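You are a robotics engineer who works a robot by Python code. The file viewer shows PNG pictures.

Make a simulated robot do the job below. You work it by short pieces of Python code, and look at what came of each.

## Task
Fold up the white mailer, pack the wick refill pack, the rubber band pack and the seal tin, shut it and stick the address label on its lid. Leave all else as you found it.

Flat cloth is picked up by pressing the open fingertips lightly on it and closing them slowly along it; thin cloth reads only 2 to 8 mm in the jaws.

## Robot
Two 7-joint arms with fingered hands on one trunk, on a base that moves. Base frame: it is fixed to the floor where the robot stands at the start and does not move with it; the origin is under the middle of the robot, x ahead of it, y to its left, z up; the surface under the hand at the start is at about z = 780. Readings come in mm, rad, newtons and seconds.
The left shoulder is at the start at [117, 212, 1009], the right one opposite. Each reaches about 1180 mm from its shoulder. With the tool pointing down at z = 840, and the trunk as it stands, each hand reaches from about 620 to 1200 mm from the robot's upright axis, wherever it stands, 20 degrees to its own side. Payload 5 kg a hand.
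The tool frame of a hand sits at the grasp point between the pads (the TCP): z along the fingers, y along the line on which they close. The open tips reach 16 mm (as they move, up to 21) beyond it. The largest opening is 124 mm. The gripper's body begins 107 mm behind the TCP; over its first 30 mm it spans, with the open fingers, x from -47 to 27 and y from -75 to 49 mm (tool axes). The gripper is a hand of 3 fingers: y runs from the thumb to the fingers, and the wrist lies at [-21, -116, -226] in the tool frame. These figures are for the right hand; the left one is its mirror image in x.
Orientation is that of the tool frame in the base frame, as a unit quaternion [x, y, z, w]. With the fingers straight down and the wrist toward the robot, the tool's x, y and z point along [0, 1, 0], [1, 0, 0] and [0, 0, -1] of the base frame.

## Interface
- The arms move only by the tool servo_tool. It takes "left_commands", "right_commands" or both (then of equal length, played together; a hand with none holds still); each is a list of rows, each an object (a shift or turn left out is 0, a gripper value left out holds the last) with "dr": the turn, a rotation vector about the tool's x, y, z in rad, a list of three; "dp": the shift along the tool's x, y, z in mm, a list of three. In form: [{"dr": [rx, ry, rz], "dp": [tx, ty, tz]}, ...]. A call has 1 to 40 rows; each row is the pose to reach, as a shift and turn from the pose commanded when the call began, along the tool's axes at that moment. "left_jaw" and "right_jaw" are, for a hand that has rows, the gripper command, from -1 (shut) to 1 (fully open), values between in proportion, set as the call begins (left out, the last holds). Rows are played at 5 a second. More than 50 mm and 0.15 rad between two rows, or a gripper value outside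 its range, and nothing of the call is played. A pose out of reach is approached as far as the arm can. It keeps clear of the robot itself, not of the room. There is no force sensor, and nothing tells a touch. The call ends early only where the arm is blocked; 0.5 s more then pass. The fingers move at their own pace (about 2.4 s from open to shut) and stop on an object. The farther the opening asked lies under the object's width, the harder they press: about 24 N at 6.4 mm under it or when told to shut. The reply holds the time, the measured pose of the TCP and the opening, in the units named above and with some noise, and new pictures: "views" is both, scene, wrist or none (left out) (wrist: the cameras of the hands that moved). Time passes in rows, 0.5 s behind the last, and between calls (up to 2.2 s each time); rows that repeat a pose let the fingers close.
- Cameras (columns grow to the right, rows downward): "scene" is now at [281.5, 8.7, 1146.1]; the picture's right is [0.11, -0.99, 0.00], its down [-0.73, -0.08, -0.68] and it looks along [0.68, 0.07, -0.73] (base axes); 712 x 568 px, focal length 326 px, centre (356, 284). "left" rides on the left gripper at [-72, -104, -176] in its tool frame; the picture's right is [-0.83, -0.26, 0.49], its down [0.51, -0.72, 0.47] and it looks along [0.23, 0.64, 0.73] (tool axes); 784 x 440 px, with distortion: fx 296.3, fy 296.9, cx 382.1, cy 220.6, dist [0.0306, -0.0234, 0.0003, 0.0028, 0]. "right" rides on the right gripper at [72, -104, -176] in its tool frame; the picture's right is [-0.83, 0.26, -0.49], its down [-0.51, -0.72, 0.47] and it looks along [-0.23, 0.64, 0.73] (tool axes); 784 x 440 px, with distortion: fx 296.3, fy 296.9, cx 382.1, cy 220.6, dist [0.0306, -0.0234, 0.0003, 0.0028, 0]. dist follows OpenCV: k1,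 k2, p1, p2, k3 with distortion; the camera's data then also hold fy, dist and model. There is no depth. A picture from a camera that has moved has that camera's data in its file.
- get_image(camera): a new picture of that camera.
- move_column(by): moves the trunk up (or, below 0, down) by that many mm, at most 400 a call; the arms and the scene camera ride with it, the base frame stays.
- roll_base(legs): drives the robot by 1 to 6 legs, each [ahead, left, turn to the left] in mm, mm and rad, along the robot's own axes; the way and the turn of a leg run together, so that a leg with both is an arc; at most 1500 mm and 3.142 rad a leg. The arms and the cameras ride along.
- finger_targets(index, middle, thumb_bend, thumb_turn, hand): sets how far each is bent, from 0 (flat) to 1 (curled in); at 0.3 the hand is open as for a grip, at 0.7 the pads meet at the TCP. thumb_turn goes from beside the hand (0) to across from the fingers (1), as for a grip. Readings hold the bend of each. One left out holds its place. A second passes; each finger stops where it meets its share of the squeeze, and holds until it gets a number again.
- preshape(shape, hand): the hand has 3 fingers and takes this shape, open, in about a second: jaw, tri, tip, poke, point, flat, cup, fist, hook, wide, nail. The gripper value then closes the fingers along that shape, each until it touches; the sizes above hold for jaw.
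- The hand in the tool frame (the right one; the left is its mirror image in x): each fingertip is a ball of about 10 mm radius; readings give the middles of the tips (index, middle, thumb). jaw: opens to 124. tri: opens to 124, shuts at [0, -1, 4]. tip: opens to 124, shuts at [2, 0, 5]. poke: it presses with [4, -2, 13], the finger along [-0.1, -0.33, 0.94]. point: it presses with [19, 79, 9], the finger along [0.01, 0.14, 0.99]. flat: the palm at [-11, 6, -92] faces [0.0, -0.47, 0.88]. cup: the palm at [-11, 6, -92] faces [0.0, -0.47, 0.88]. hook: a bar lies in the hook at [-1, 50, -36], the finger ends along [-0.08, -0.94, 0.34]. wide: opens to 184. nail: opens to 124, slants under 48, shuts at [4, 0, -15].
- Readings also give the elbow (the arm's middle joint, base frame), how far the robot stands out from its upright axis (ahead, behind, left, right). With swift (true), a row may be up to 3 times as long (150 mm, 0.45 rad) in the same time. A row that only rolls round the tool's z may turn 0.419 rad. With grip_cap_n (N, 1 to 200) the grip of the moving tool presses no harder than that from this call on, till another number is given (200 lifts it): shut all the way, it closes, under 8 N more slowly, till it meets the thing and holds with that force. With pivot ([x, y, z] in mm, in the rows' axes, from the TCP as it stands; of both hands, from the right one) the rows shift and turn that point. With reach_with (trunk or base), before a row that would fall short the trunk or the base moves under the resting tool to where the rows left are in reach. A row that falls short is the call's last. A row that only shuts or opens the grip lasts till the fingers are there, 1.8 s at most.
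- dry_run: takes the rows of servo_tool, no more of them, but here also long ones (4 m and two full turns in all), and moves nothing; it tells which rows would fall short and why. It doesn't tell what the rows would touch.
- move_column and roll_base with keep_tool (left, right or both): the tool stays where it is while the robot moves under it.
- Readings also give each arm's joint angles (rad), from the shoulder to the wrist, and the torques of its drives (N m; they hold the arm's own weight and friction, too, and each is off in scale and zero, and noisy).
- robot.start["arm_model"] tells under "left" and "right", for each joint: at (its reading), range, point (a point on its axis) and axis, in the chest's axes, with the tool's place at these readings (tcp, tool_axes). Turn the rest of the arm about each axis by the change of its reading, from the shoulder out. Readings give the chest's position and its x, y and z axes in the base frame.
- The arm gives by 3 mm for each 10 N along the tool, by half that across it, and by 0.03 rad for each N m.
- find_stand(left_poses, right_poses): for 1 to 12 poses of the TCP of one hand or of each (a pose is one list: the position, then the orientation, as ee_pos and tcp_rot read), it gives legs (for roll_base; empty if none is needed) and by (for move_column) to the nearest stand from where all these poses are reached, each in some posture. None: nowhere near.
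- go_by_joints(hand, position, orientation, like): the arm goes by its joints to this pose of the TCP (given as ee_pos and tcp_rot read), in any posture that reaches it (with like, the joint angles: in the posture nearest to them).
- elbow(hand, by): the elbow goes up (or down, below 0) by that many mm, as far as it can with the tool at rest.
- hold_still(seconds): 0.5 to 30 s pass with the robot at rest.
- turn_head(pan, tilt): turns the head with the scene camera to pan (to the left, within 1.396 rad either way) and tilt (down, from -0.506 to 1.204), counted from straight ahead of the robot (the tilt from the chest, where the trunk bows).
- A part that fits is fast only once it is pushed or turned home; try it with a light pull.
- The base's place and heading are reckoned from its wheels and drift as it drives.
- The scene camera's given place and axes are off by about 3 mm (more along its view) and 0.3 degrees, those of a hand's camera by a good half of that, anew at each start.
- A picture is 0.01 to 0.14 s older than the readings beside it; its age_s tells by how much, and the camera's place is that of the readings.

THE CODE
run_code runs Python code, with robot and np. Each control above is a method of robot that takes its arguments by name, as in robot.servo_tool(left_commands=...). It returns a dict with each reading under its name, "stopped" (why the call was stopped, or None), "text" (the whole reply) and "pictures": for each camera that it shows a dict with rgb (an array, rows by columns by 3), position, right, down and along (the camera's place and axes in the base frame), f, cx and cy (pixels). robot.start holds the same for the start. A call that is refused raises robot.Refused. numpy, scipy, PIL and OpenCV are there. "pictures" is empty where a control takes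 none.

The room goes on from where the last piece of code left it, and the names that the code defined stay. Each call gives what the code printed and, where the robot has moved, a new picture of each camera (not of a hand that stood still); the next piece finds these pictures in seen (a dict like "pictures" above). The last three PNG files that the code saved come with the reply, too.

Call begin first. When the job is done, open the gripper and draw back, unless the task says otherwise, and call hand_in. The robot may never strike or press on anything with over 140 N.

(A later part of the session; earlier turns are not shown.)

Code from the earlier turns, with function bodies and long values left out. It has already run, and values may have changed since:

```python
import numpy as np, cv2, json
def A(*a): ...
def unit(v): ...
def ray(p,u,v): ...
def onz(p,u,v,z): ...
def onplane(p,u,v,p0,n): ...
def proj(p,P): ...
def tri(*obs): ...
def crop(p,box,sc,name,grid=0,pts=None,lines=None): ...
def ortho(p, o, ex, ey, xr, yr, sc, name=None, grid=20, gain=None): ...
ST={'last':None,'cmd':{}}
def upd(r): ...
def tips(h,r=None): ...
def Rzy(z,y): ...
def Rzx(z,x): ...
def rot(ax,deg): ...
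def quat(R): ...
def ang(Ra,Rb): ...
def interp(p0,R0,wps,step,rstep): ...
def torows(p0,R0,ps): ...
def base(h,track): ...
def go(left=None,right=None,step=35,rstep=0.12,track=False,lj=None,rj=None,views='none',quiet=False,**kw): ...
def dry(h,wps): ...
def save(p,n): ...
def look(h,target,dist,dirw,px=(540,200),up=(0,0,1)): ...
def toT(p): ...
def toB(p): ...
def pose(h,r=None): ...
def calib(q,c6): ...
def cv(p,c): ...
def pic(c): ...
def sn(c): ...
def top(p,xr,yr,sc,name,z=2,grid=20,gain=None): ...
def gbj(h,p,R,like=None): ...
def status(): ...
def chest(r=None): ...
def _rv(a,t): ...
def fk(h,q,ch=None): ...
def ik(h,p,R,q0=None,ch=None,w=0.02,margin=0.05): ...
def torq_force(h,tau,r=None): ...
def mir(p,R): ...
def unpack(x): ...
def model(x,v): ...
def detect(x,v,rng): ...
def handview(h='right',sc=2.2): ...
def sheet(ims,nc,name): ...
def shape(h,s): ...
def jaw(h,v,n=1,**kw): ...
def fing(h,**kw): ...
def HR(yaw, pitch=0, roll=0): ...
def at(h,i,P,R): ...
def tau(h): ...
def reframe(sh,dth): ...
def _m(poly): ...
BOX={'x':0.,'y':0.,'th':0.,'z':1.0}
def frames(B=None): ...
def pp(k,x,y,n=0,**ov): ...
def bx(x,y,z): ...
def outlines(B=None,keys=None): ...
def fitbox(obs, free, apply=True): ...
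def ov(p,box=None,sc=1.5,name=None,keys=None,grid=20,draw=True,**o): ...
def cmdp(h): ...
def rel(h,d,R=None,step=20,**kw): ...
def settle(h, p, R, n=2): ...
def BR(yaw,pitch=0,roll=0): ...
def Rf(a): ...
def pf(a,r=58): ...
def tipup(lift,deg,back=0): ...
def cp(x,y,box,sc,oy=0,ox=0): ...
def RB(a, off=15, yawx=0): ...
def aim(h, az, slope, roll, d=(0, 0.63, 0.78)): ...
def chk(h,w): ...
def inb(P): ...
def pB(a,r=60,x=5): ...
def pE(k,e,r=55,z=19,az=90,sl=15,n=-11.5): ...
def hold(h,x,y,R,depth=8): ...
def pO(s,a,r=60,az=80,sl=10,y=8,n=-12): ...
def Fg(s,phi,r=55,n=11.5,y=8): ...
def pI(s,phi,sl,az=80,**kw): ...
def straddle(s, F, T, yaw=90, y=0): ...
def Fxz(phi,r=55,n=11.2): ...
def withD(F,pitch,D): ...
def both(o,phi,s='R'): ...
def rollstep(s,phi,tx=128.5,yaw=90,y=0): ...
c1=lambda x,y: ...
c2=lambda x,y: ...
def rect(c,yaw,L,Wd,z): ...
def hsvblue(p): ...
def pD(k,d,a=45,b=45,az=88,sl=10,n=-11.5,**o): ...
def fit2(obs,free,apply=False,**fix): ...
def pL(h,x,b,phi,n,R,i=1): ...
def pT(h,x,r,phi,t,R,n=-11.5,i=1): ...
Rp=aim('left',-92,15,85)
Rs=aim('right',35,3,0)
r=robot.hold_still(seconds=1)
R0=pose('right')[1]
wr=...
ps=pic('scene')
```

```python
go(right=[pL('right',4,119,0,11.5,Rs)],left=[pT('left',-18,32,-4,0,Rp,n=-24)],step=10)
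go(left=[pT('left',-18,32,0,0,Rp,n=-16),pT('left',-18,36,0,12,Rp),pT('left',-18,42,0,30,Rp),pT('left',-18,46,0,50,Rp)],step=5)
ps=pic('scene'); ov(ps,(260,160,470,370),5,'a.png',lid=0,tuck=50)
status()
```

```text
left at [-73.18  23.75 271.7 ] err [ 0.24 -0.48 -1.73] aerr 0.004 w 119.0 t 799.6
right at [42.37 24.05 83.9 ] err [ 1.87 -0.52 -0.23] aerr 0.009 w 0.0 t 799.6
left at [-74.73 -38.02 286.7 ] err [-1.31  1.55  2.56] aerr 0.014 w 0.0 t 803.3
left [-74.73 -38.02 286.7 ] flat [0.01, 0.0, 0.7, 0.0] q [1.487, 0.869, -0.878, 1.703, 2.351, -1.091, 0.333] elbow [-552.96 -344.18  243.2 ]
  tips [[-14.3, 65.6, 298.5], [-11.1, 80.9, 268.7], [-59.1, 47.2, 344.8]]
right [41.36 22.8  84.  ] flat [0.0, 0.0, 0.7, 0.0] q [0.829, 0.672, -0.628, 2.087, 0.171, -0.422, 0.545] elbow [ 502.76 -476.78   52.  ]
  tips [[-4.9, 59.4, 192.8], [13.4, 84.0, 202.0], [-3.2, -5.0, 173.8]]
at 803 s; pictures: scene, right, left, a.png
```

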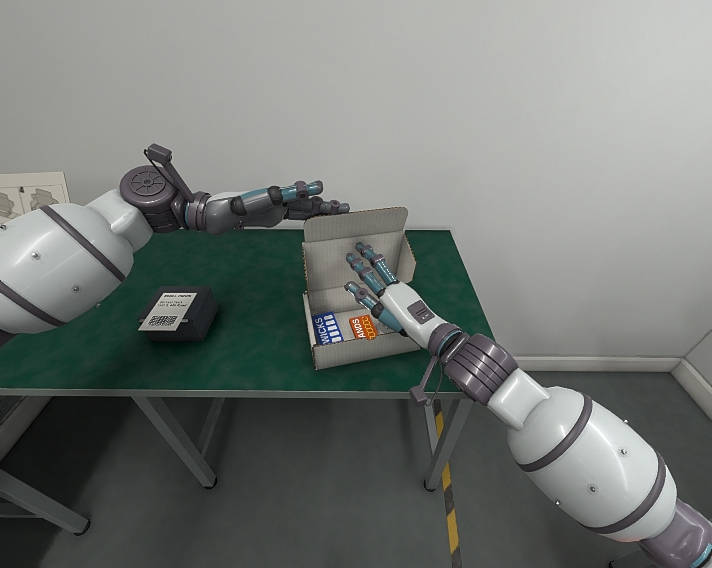

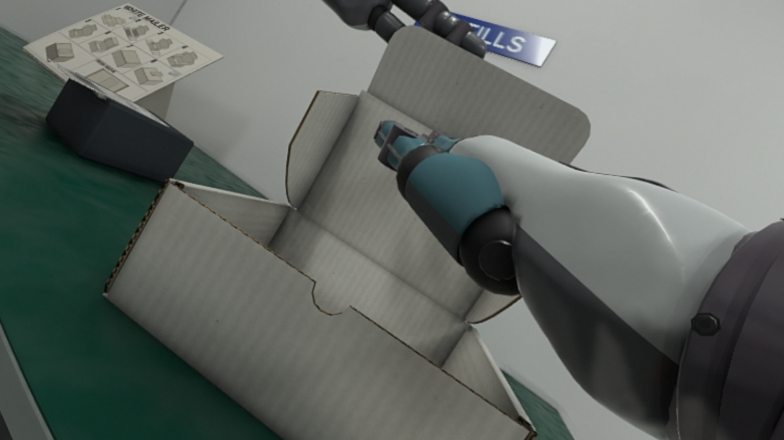

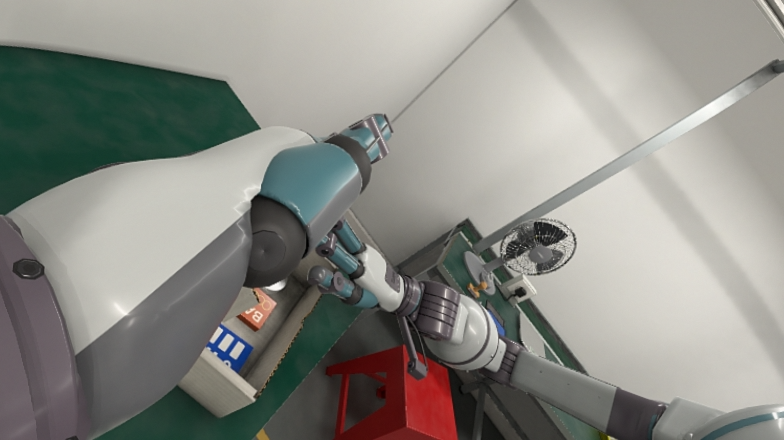

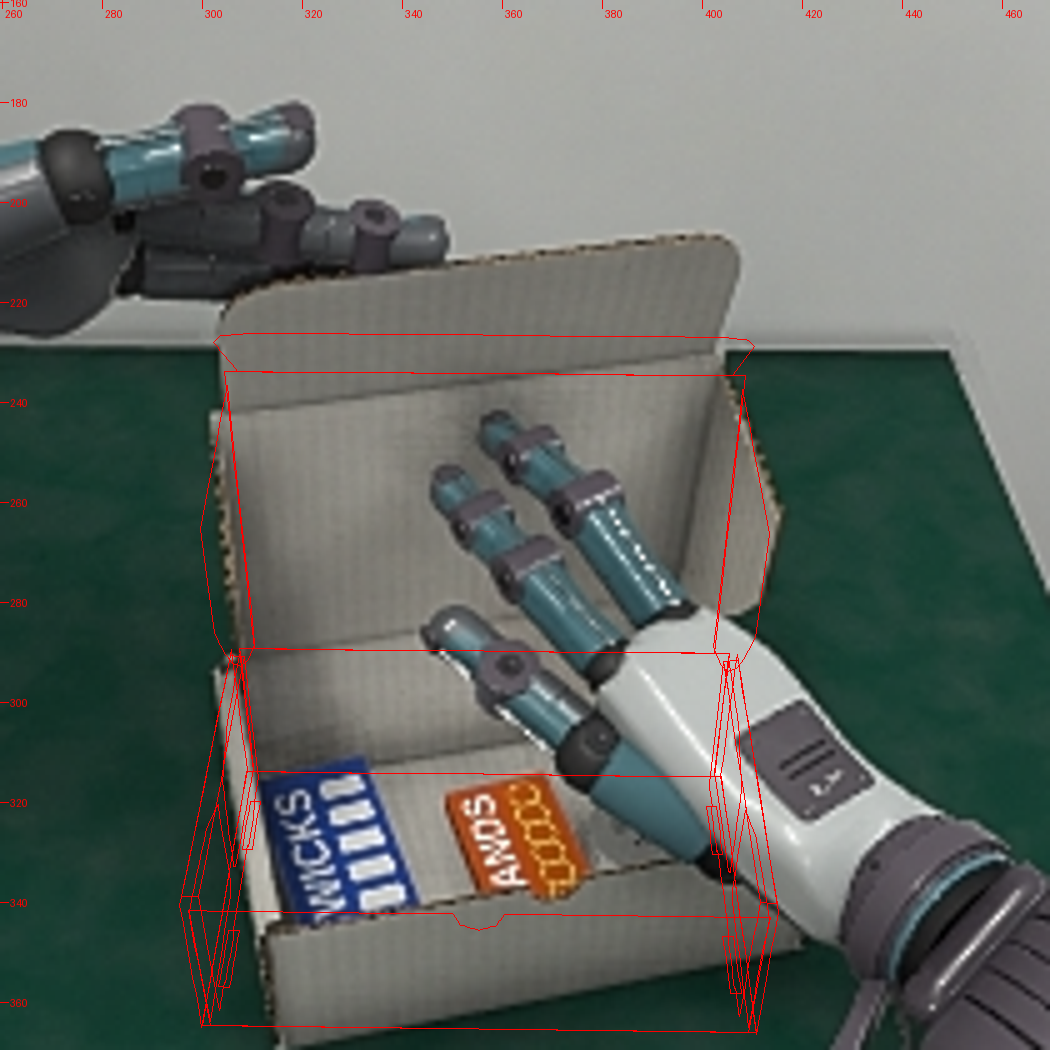

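```python
rel('left',A(-6,45,4),step=6)
ps=pic('scene'); pr=pic('right')
bb=(270,170,450,385)
crop(ps,bb,5,'a.png',grid=0)
status()
```

```text
left at [-79.2    4.39 287.9 ] err [ 0.22 -1.03 -0.24] aerr 0.009 w 0.0 t 805.4
left [-79.2    4.39 287.9 ] flat [0.02, 0.0, 0.7, 0.0] q [1.541, 0.799, -0.894, 1.553, 2.354, -1.169, 0.302] elbow [-527.22 -314.04  244.1 ]
  tips [[-18.5, 105.9, 299.2], [-14.7, 120.0, 267.5], [-62.5, 89.9, 345.3]]
right [42.05 24.04 83.8 ] flat [0.0, 0.0, 0.7, 0.0] q [0.834, 0.67, -0.628, 2.087, 0.178, -0.436, 0.548] elbow [ 503.48 -471.23   52.4 ]
  tips [[-3.7, 62.3, 192.3], [15.4, 90.7, 196.8], [-2.4, -2.3, 174.1]]
at 805 s; pictures: scene, left, a.png
```

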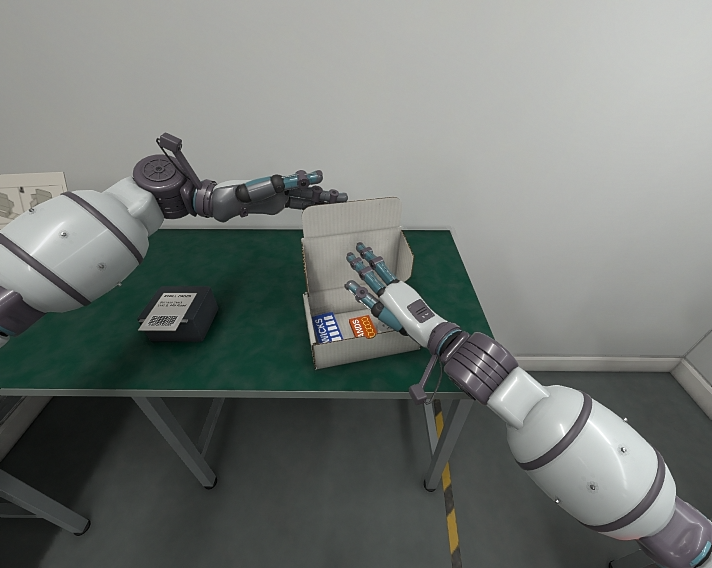

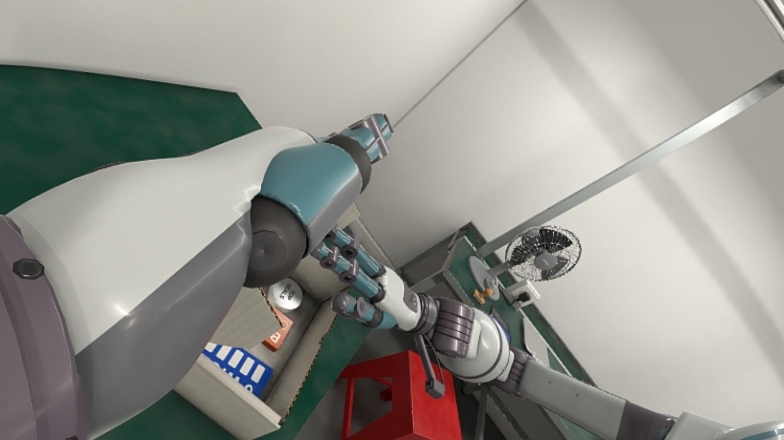

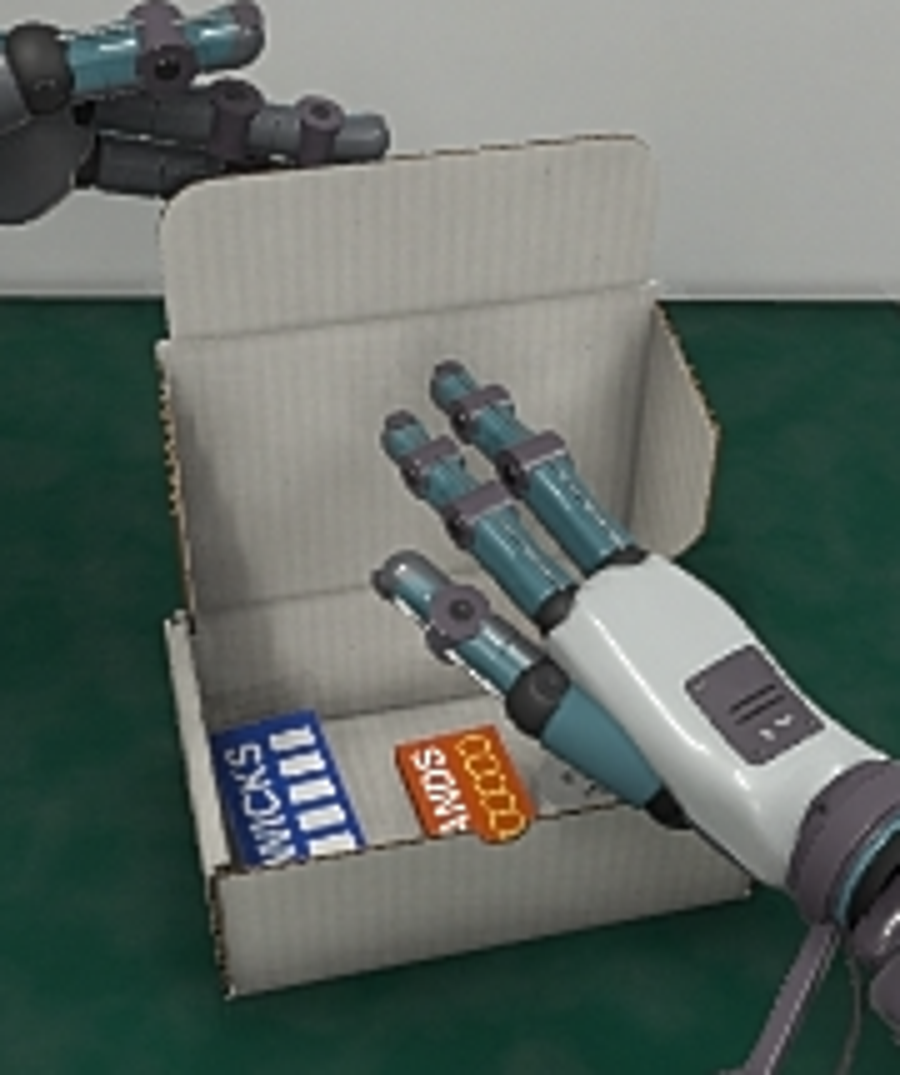

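```python
print(list(frames().keys()))
c5=lambda x,y: cp(x,y,bb,5)
obs=[(ps,'F',-113,-75,-1.5,*c5(232,998)),(ps,'F',113,-75,-1.5,*c5(747,894)),(ps,'F',-113,-152.5,0,*c5(226,872)),
     (ps,'lid',-106,297.5,0,*c5(160,345)),(ps,'lid',106,297.5,0,*c5(656,286)),(ps,'lid',-106,152.5,0,*c5(197,612)),
     (ps,'tuck',-80,370.5,0,*c5(212,181)),(ps,'tuck',80,370.5,0,*c5(606,136)),(ps,'dR',174,267,0,*c5(718,430))]
o=fit2(obs,['x','y','th','lid','tuck','dR'],th=12,apply=True)
ov(ps,bb,5,'a.png')
ov(pr,None,1.6,'b.png')
```

```text
['base', 'F', 'B', 'lid', 'tuck', 'eFR', 'eBR', 'dR', 'oR', 'sR', 'iR', 'eFL', 'eBL', 'dL', 'oL', 'sL', 'iL']
{'x': 19.2, 'y': 38.6, 'th': 14.5, 'lid': 2.8, 'tuck': 4.7, 'dR': 86.2} res [ 1.1 -0.7 -0.3 -0.2 -0.7  0.8 -0.8 -0.   0.5 -0.9 -1.5  0.5 -0.9 -0.7  2.4 -0.5  0.1  0.3]
at 805 s; pictures: a.png, b.png
```

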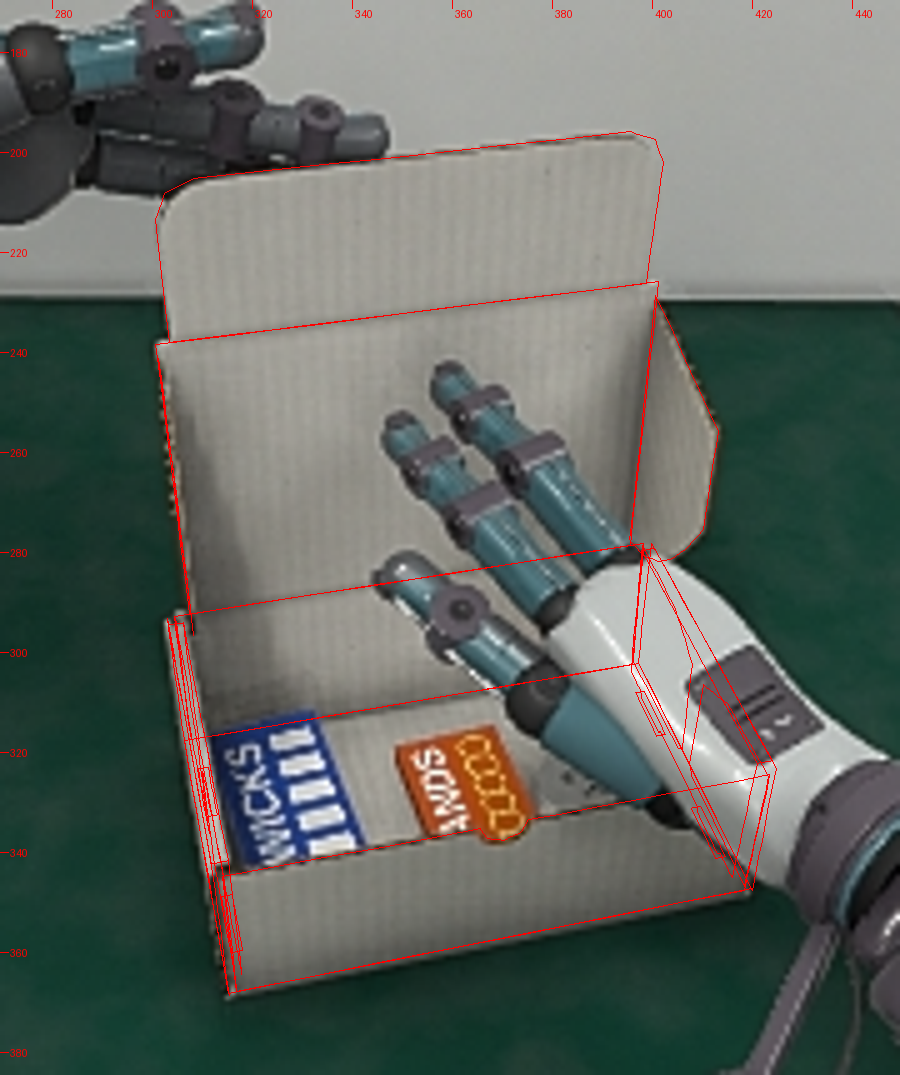

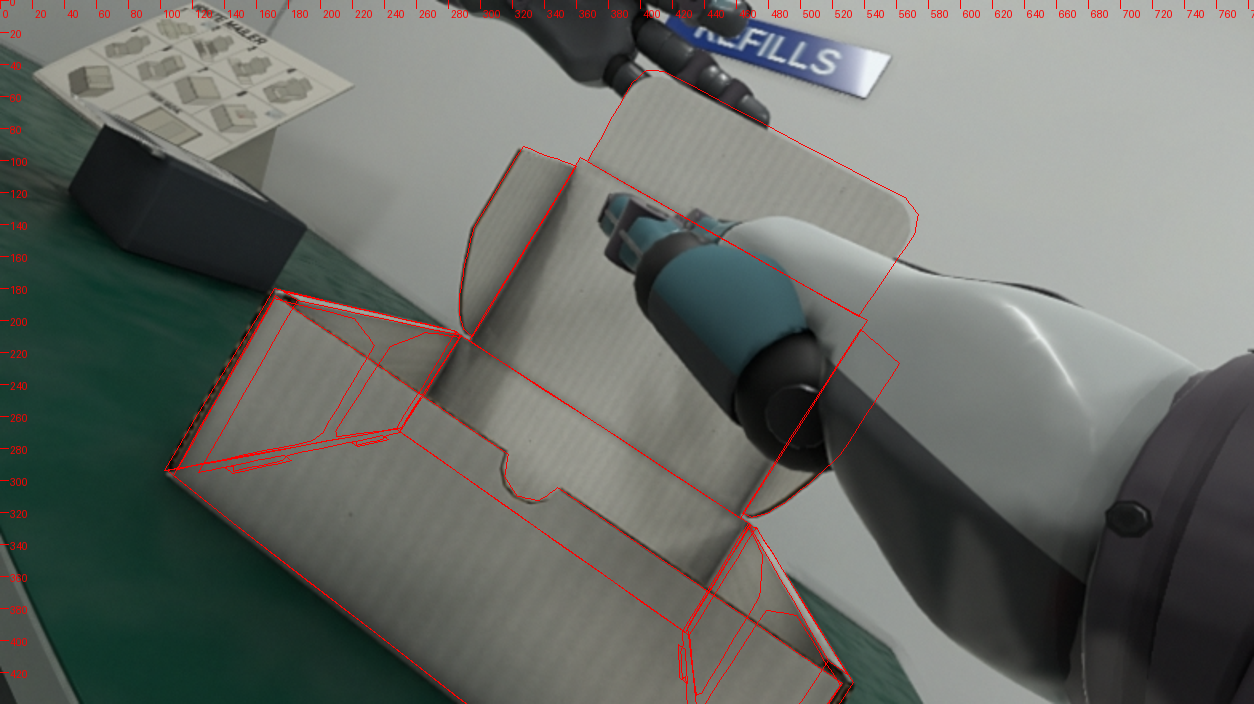

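```python
D2=(0,0.79,0.61)
th=BOX['th']
Rp=aim('left',-90+th-9,12,105,d=D2)
Rs=aim('right',30+th,-13,0,d=D2)
wl=[pT('left',0,58,2,3,Rp,n=-30),pT('left',0,58,3,5,Rp,n=-14)]+[pT('left',0,58,14,t,Rp) for t in (10,30,50,75,97)]
chk('left',wl)
wr=[pL('right',0,122,14,11.5,Rs)]
chk('right',wr)
```

```text
[ 1.55  0.84 -0.94  1.66  2.43 -0.9   0.71] e 0.0 0.0 elb [-540. -326.  255.] wr [-303.   39.  341.] cam [-245.   53.  429.] tips [[-13.0, 137.0, 317.0], [-7.0, 140.0, 283.0], [-60.0, 128.0, 362.0]]
[ 1.53  0.87 -0.94  1.72  2.43 -0.86  0.73] e 0.0 0.0 elb [-549. -337.  255.] wr [-298.   18.  340.] cam [-240.   32.  428.] tips [[-8.0, 116.0, 317.0], [-2.0, 119.0, 283.0], [-54.0, 107.0, 362.0]]
[ 1.5   0.93 -0.94  1.86  2.41 -0.78  0.76] e 0.0 0.0 elb [-567. -360.  255.] wr [-286.  -27.  336.] cam [-228.  -13.  424.] tips [[4.0, 71.0, 313.0], [10.0, 74.0, 278.0], [-43.0, 62.0, 358.0]]
[ 1.47  0.95 -0.95  1.91  2.41 -0.74  0.76] e 0.0 0.0 elb [-574. -370.  254.] wr [-281.  -46.  329.] cam [-223.  -32.  417.] tips [[9.0, 53.0, 305.0], [15.0, 55.0, 271.0], [-38.0, 43.0, 351.0]]
[ 1.44  0.96 -0.95  1.95  2.4  -0.72  0.75] e 0.0 0.0 elb [-578. -379.  249.] wr [-277.  -61.  315.] cam [-220.  -47.  403.] tips [[13.0, 38.0, 292.0], [19.0, 40.0, 258.0], [-34.0, 28.0, 337.0]]
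[ 1.4   0.97 -0.96  1.97  2.4  -0.7   0.71] e 0.0 0.0 elb [-580. -389.  240.] wr [-275.  -72.  293.] cam [-217.  -58.  381.] tips [[16.0, 26.0, 269.0], [22.0, 29.0, 235.0], [-31.0, 17.0, 314.0]]
[ 1.36  0.96 -0.96  1.95  2.4  -0.69  0.67] e 0.0 0.0 elb [-578. -393.  229.] wr [-274.  -73.  270.] cam [-216.  -59.  358.] tips [[16.0, 25.0, 247.0], [22.0, 28.0, 212.0], [-31.0, 16.0, 292.0]]
every row is in reach
[ 0.77  0.41 -0.23  1.84  1.57 -0.8  -0.96] e 0.0 0.0 elb [ 405. -479.   -6.] wr [279. -78. 132.] cam [ 192. -134.  110.] tips [[3.0, 45.0, 190.0], [9.0, 78.0, 195.0], [30.0, -13.0, 170.0]]
every row is in reach
at 805 s; pictures: scene
```

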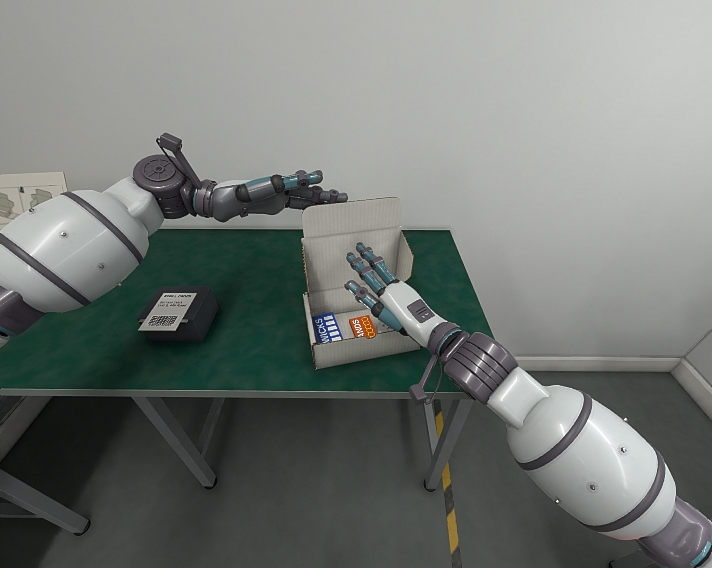

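```python
Rp=aim('left',-98,12,105,d=D2)
Rs=aim('right',22,-12,0,d=D2)
wl=[pT('left',0,58,2,3,Rp,n=-30),pT('left',0,58,3,5,Rp,n=-14)]+[pT('left',0,58,14,t,Rp) for t in (10,30,50,75,97)]
chk('left',wl)
wr=[pL('right',0,122,14,11.5,Rs)]
chk('right',wr)
```

```text
[ 1.61  0.73 -0.92  1.41  2.51 -1.26  0.59] e 0.0 0.0 elb [-500. -285.  257.] wr [-319.  111.  341.] cam [-259.  111.  429.] tips [[-13.0, 139.0, 317.0], [-7.0, 140.0, 283.0], [-61.0, 141.0, 362.0]]
[ 1.59  0.76 -0.92  1.48  2.51 -1.21  0.61] e 0.0 0.0 elb [-512. -297.  254.] wr [-313.   90.  340.] cam [-254.   90.  428.] tips [[-8.0, 118.0, 317.0], [-2.0, 119.0, 283.0], [-56.0, 120.0, 362.0]]
[ 1.54  0.82 -0.92  1.64  2.51 -1.13  0.63] e 0.0 0.0 elb [-534. -322.  248.] wr [-302.   45.  336.] cam [-242.   45.  424.] tips [[4.0, 73.0, 313.0], [10.0, 74.0, 278.0], [-44.0, 75.0, 358.0]]
[ 1.51  0.84 -0.92  1.69  2.51 -1.1   0.63] e 0.0 0.0 elb [-541. -333.  244.] wr [-297.   26.  329.] cam [-237.   26.  417.] tips [[8.0, 54.0, 305.0], [15.0, 55.0, 271.0], [-39.0, 56.0, 351.0]]
[ 1.48  0.86 -0.92  1.74  2.5  -1.07  0.62] e 0.0 0.0 elb [-547. -343.  238.] wr [-293.   11.  315.] cam [-233.   11.  403.] tips [[12.0, 39.0, 292.0], [19.0, 40.0, 258.0], [-35.0, 41.0, 337.0]]
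[ 1.44  0.87 -0.92  1.76  2.5  -1.05  0.59] e 0.0 0.0 elb [-550. -353.  229.] wr [-290.    0.  293.] cam [-230.    0.  381.] tips [[15.0, 28.0, 269.0], [22.0, 29.0, 235.0], [-32.0, 30.0, 314.0]]
[ 1.41  0.87 -0.93  1.75  2.49 -1.05  0.56] e 0.0 0.0 elb [-548. -357.  220.] wr [-290.   -1.  270.] cam [-230.   -1.  358.] tips [[16.0, 27.0, 247.0], [22.0, 28.0, 212.0], [-32.0, 29.0, 292.0]]
every row is in reach
[ 0.82  0.67 -0.64  2.08  0.17 -0.37  0.54] e 0.0 0.0 elb [ 503. -481.   51.] wr [ 199. -170.  138.] cam [  97. -189.  115.] tips [[-9.0, 49.0, 191.0], [9.0, 78.0, 195.0], [-6.0, -15.0, 171.0]]
every row is in reach
at 805 s; pictures: scene
```

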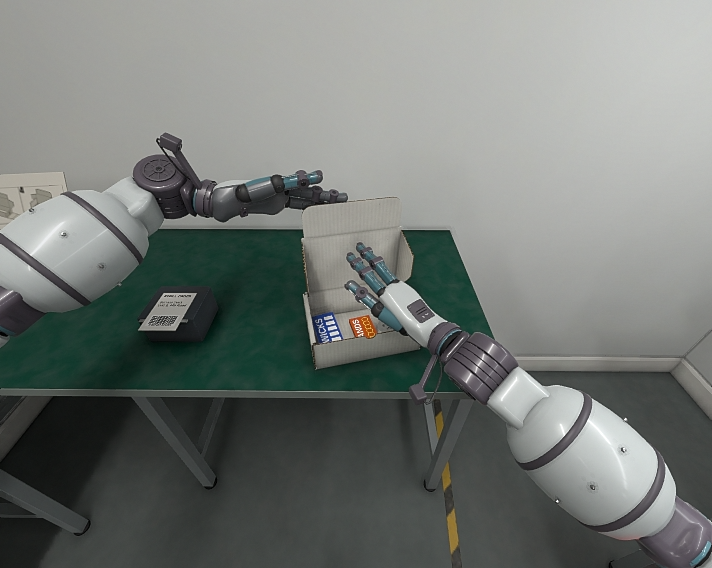

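```python
rel('left',A(-5,22,5),step=12)
go(left=[wl[0]],right=wr,step=12)
go(left=[wl[1],wl[2],wl[3],pT('left',0,58,14,45,Rp)],step=5)
ps=pic('scene'); ov(ps,bb,5,'a.png',lid=14,tuck=45)
status()
```

```text
left at [-85.37  28.51 293.2 ] err [-0.96  1.08  0.06] aerr 0.009 w 0.0 t 806.3
left at [-74.04  37.39 339.9 ] err [ 0.41 -2.03 -0.52] aerr 0.010 w 0.0 t 807.9
right at [35.36 14.84 80.6 ] err [-0.01 -0.56  0.31] aerr 0.007 w 0.0 t 807.9
left at [-51.43 -55.39 319.1 ] err [-1.88  1.48  0.1 ] aerr 0.018 w 0.0 t 813.0
left [-51.43 -55.39 319.1 ] flat [0.0, 0.0, 0.7, 0.0] q [1.48, 0.857, -0.904, 1.731, 2.491, -1.068, 0.625] elbow [-546.14 -343.21  236.9 ]
  tips [[8.5, 46.3, 296.5], [15.7, 44.0, 263.2], [-39.0, 45.5, 342.7]]
right [35.17 13.69 79.3 ] flat [0.0, 0.0, 0.7, 0.0] q [0.805, 0.672, -0.628, 2.079, 0.166, -0.347, 0.539] elbow [ 503.23 -483.69   49.6 ]
  tips [[-9.1, 45.8, 190.3], [7.1, 73.6, 195.8], [-5.9, -17.9, 169.5]]
at 813 s; pictures: scene, right, left, a.png
```

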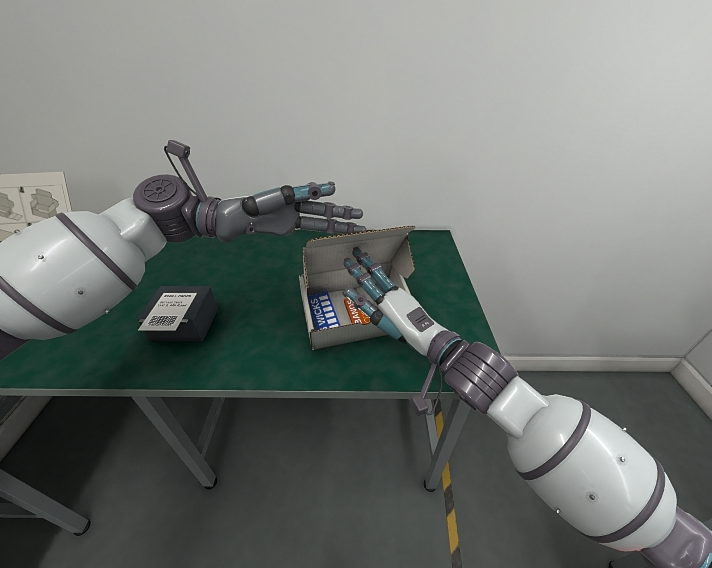

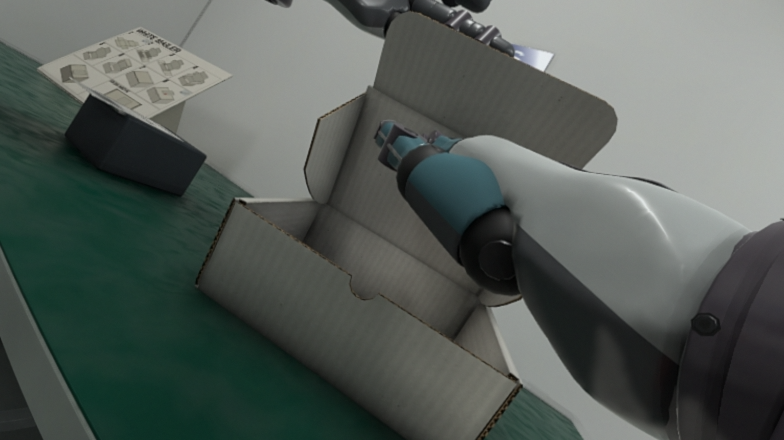

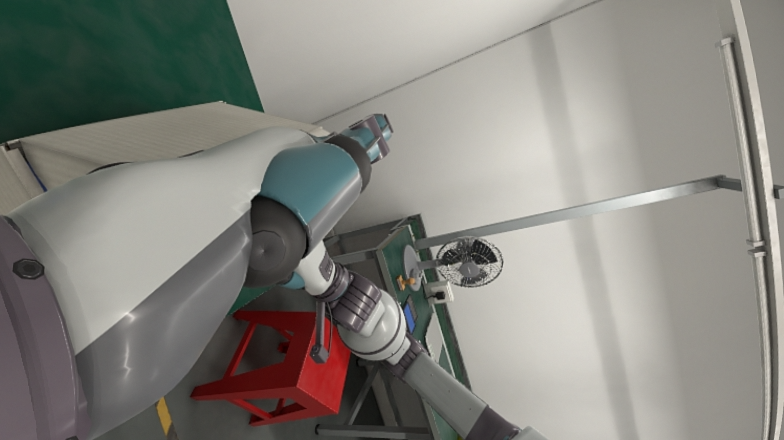

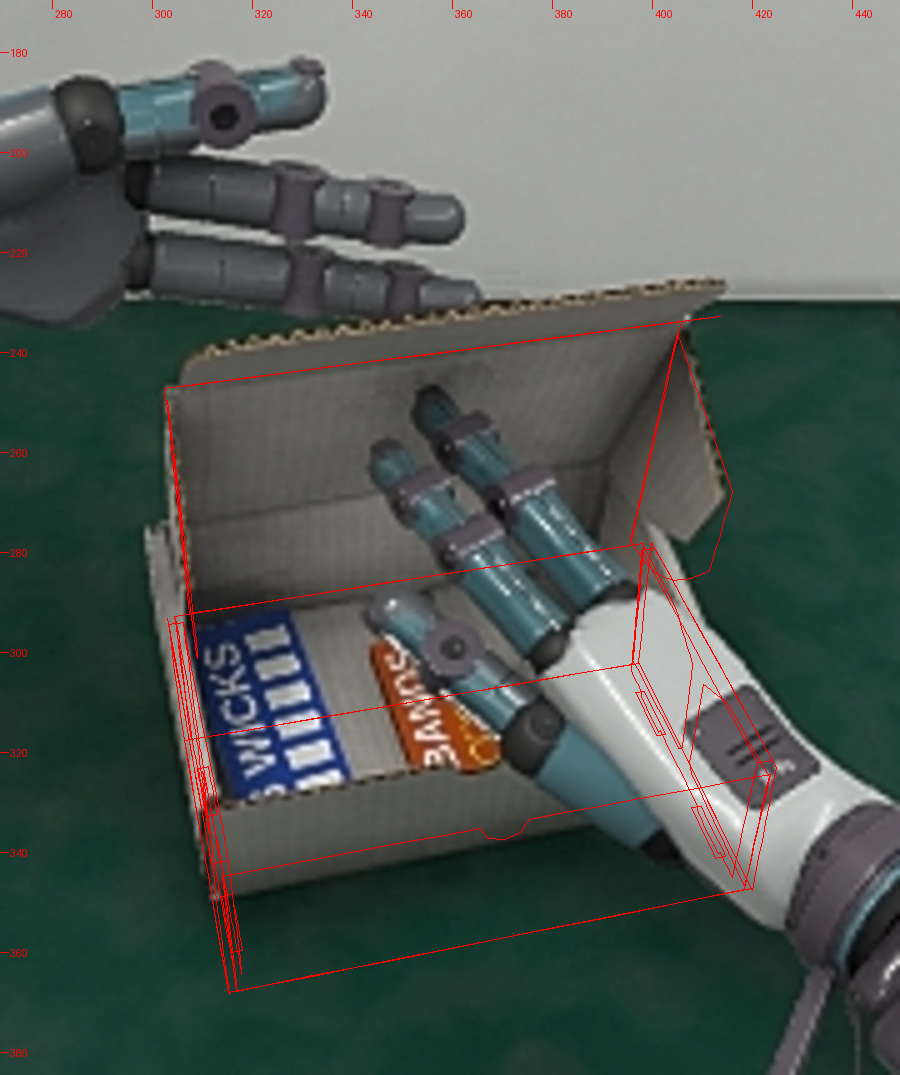

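```python
pr=pic('right')
obs=[(ps,'F',-113,-75,-1.5,*c5(218,898)),(ps,'F',-113,-152.5,0,*c5(222,806)),
     (ps,'lid',-106,297.5,0,*c5(167,388)),(ps,'lid',106,297.5,0,*c5(688,319)),(ps,'lid',106,152.5,0,*c5(607,462)),
     (ps,'dR',174,267,0,*c5(726,494)),
     (pr,'F',-113,-75,0,198,286),(pr,'F',-113,-152.5,0,239,201),(pr,'F',113,-152.5,0,519,386),(pr,'lid',-106,297.5,0,371,87),(pr,'dL',-174,267,0,319,119),
     (pr,'tuck',-80,370.5,0,415,13),(pr,'tuck',80,370.5,0,600,96)]
o=fit2(obs,['x','y','th','lid','tuck','dR','dL'],y=80,lid=30,tuck=20,apply=True)
ov(ps,bb,5,'a.png')
ov(pr,(150,0,680,440),2.2,'b.png')
```

```text
{'x': 16.0, 'y': 64.0, 'th': 11.3, 'lid': 25.6, 'tuck': 12.5, 'dR': 84.6, 'dL': 82.5} res [  1.3   7.2  -2.6   1.9   2.2   2.8   1.6   6.2   4.9  11.4   1.4   6.8 -23.4  -0.5  -8.6  -7.7   6.8   5.8  -6.   23.4  -7.   11.4  -1.9  29.7
  -9.5  24.2]
at 813 s; pictures: a.png, b.png
```

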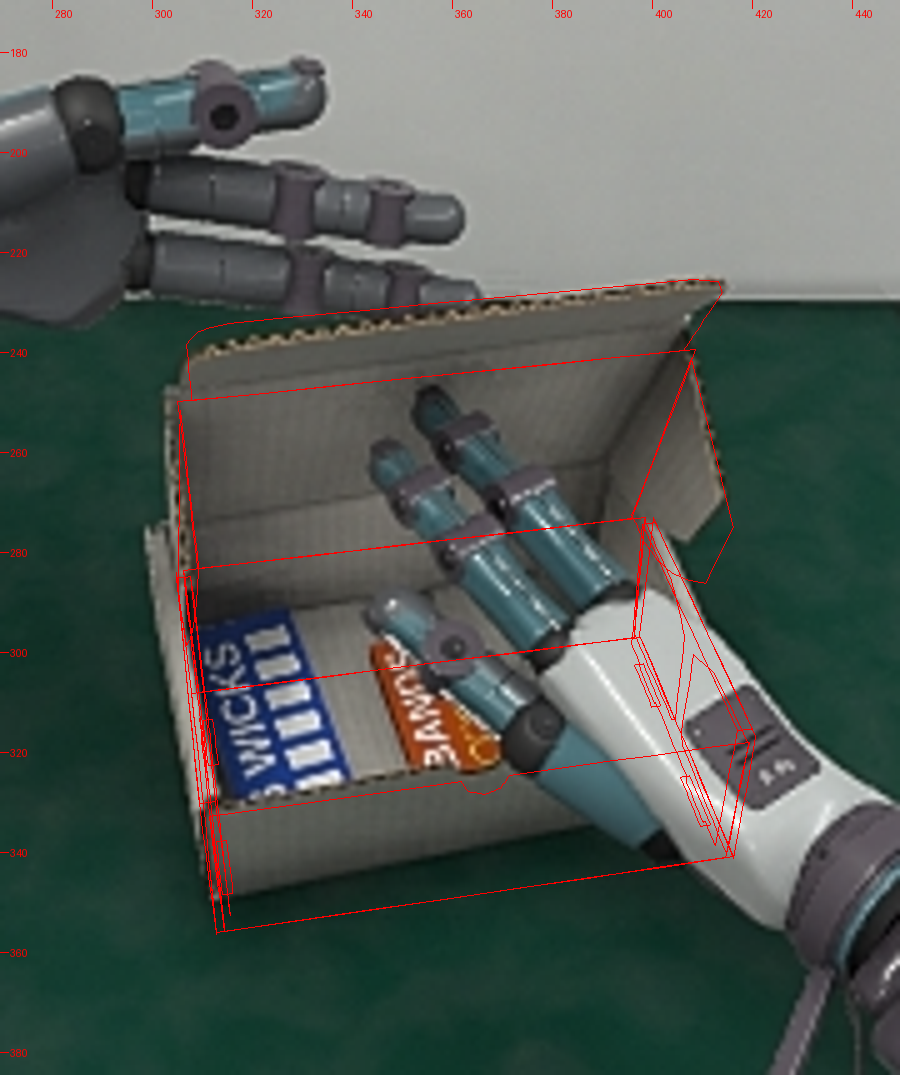

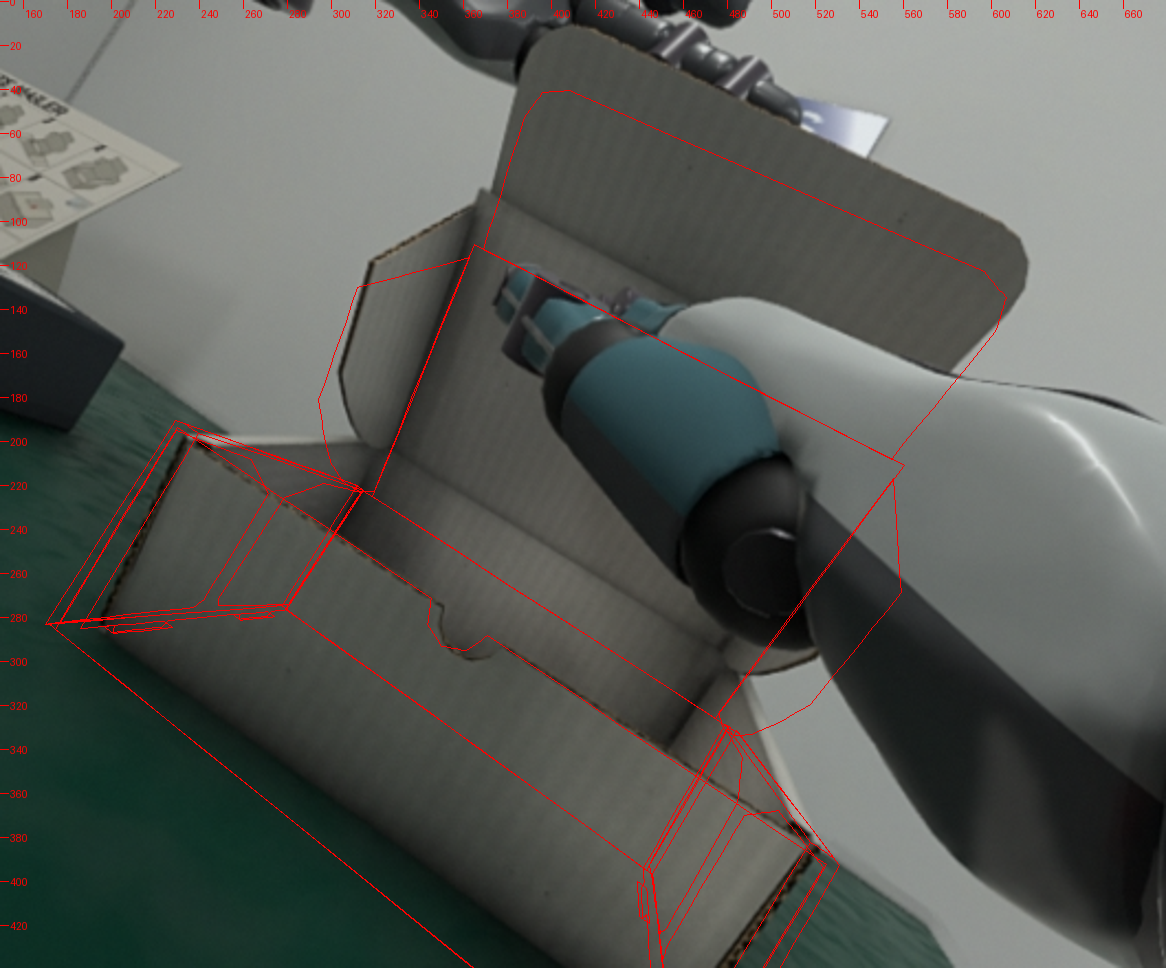

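```python
go(left=[wl[3],wl[2],wl[1]],step=3)
rel('left',A(-6,35,5),step=4)
ps=pic('scene'); pr=pic('right')
crop(ps,bb,5,'a.png'); crop(pr,(100,0,680,440),2.2,'b.png')
```

```text
left at [-65.78  17.53 339.  ] err [ 3.27 -0.98 -1.06] aerr 0.019 w 0.0 t 818.9
left at [-72.04  54.4  343.5 ] err [ 3.01  0.9  -1.56] aerr 0.021 w 0.0 t 821.2
at 821 s; pictures: scene, left, a.png, b.png
```

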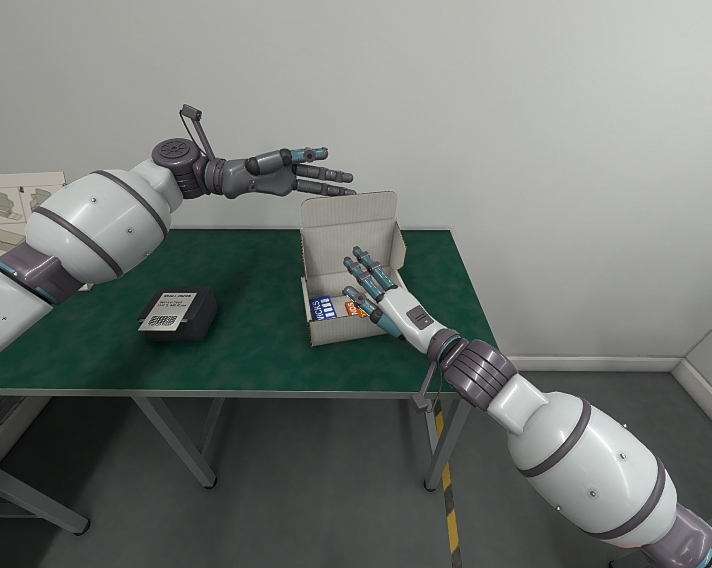

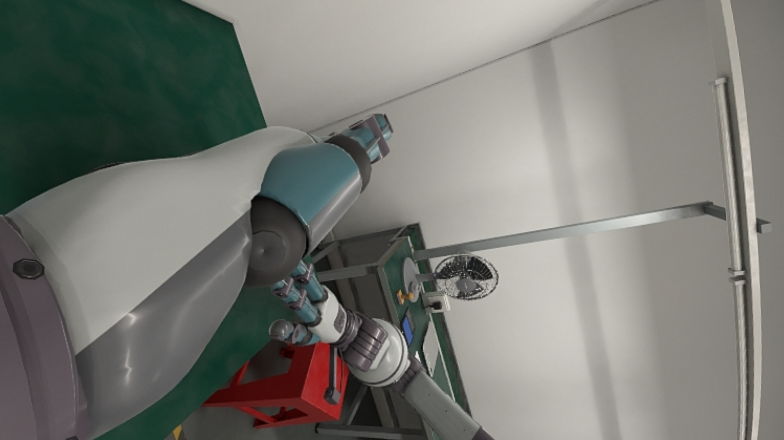

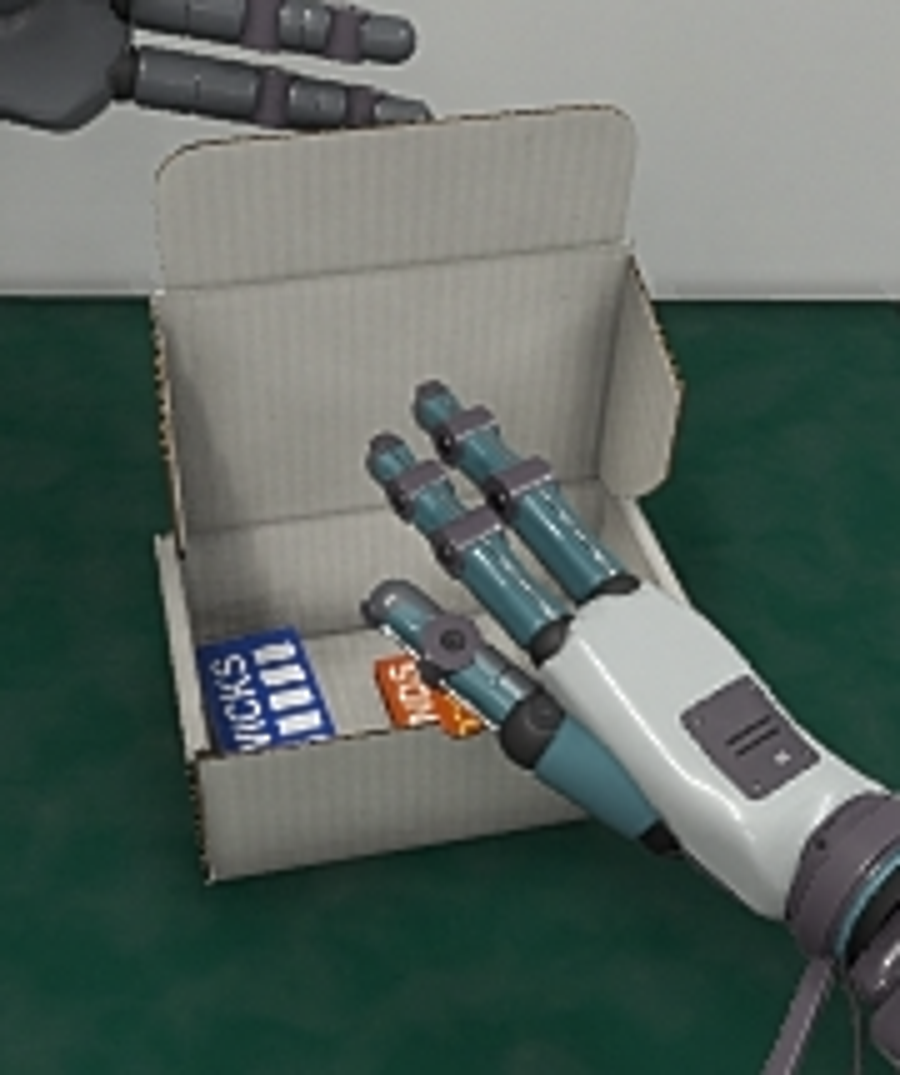

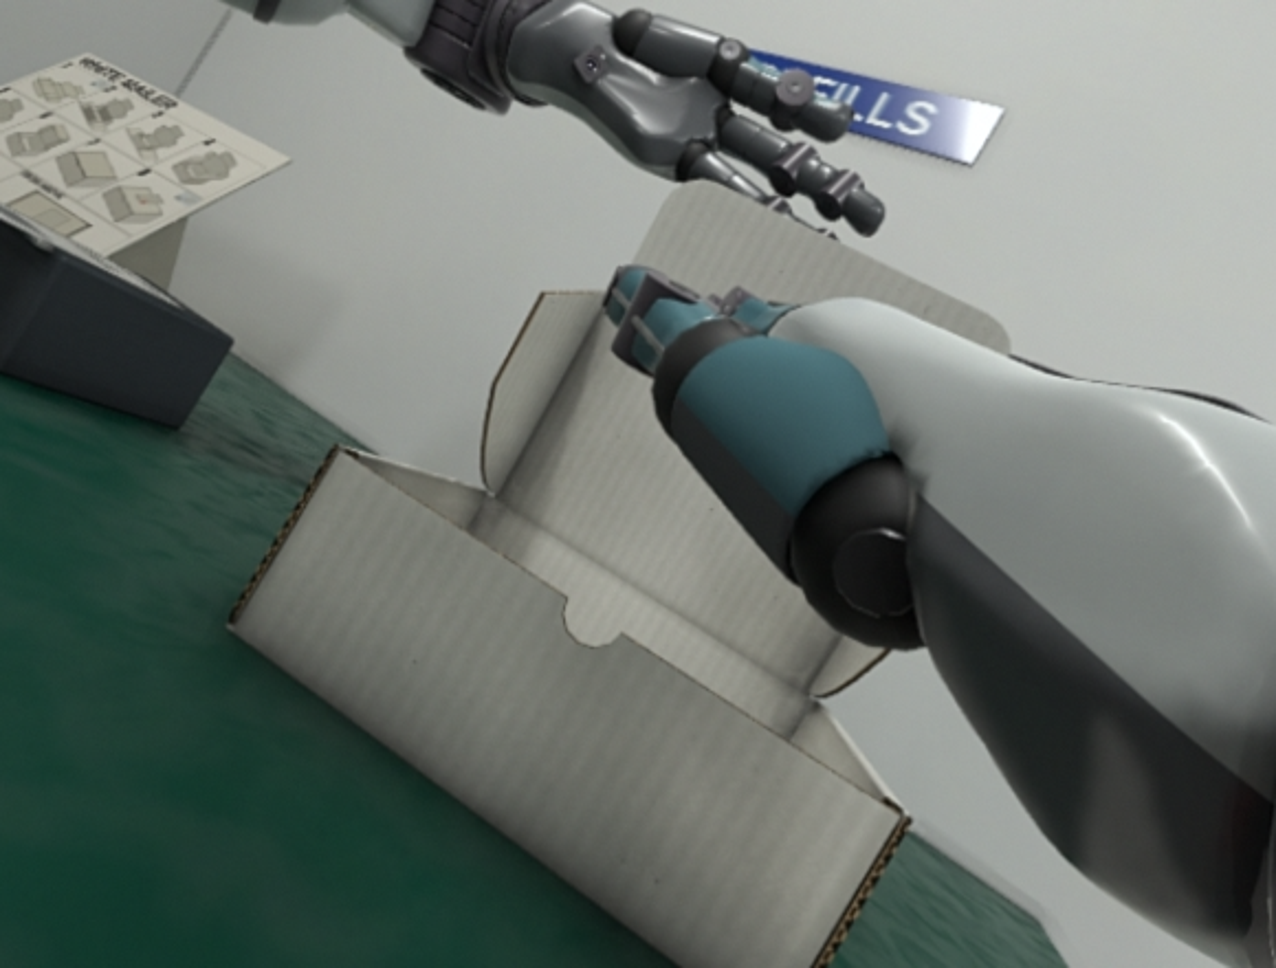

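```python
b2=(100,0,680,440); c2_=lambda x,y: cp(x,y,b2,2.2)
obs=[(ps,'F',-113,-75,-1.5,*c5(213,884)),(ps,'F',-113,-152.5,0,*c5(205,757)),
     (ps,'lid',-106,297.5,0,*c5(154,295)),(ps,'lid',106,297.5,0,*c5(632,241)),(ps,'lid',106,152.5,0,*c5(602,478)),
     (ps,'dR',174,267,0,*c5(683,385)),(ps,'tuck',-80,370.5,0,*c5(200,146)),(ps,'tuck',80,370.5,0,*c5(595,105)),
     (pr,'F',-113,-75,-1.5,*c2_(238,632)),(pr,'F',-113,-152.5,0,*c2_(345,450)),(pr,'F',113,-152.5,0,*c2_(903,817)),(pr,'dL',-174,267,0,*c2_(541,294)),(pr,'tuck',-80,370.5,0,*c2_(700,182))]
o=fit2(obs,['x','y','th','lid','tuck','dR','dL'],y=90,lid=5,tuck=5,apply=True)
ov(ps,bb,5,'a.png')
rel('left',A(-40,40,20),step=20)
rel('right',A(0,10,70),step=20)
shape('right','wide')
jaw('right',0.73,2)
r=ST.get('r') if isinstance(ST,dict) else None
status()
P,Rr=pose('right'); print(((np.array(tips('right'))-P)@Rr).round(1))
```

```text
{'x': 6.2, 'y': 99.5, 'th': 14.6, 'lid': 10.7, 'tuck': 3.8, 'dR': 85.1, 'dL': 86.0} res [ 1.9 -1.   0.6  0.6 -0.5 -0.1 -0.2 -0.9 -1.4 -1.7  0.1  0.6  0.6 -0.2  0.4 -0.2 -1.3 -1.2 -0.2  0.  -0.8 -2.4  0.3 -0.6  7.1 -1.9]
left at [-110.86   93.7   363.2 ] err [ 4.18  0.2  -1.86] aerr 0.022 w 0.0 t 822.2
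right at [ 35.96  24.75 150.1 ] err [ 0.6  -0.65 -0.19] aerr 0.004 w 0.0 t 823.3
left [-110.84   93.39  363.4 ] flat [0.0, 0.0, 0.7, 0.0] q [1.71, 0.654, -0.927, 1.164, 2.52, -1.422, 0.569] elbow [-474.06 -251.48  279.4 ]
  tips [[-48.5, 192.9, 337.9], [-41.5, 191.2, 304.7], [-95.8, 194.5, 384.2]]
right [ 36.02  24.88 149.9 ] wide [0.23, 0.22, 0.0, 1.0] q [0.93, 0.709, -0.635, 2.147, 0.267, -0.482, 0.557] elbow [ 516.05 -444.78   76.2 ]
  tips [[-1.5, 60.7, 223.2], [17.0, 75.5, 222.4], [73.8, -25.6, 86.3]]
[[  8.6  89.   -7.9]
 [-15.   88.9  -6.8]
 [ -0.1 -89.3  -7.4]]
at 826 s; pictures: scene, right, left, a.png
```

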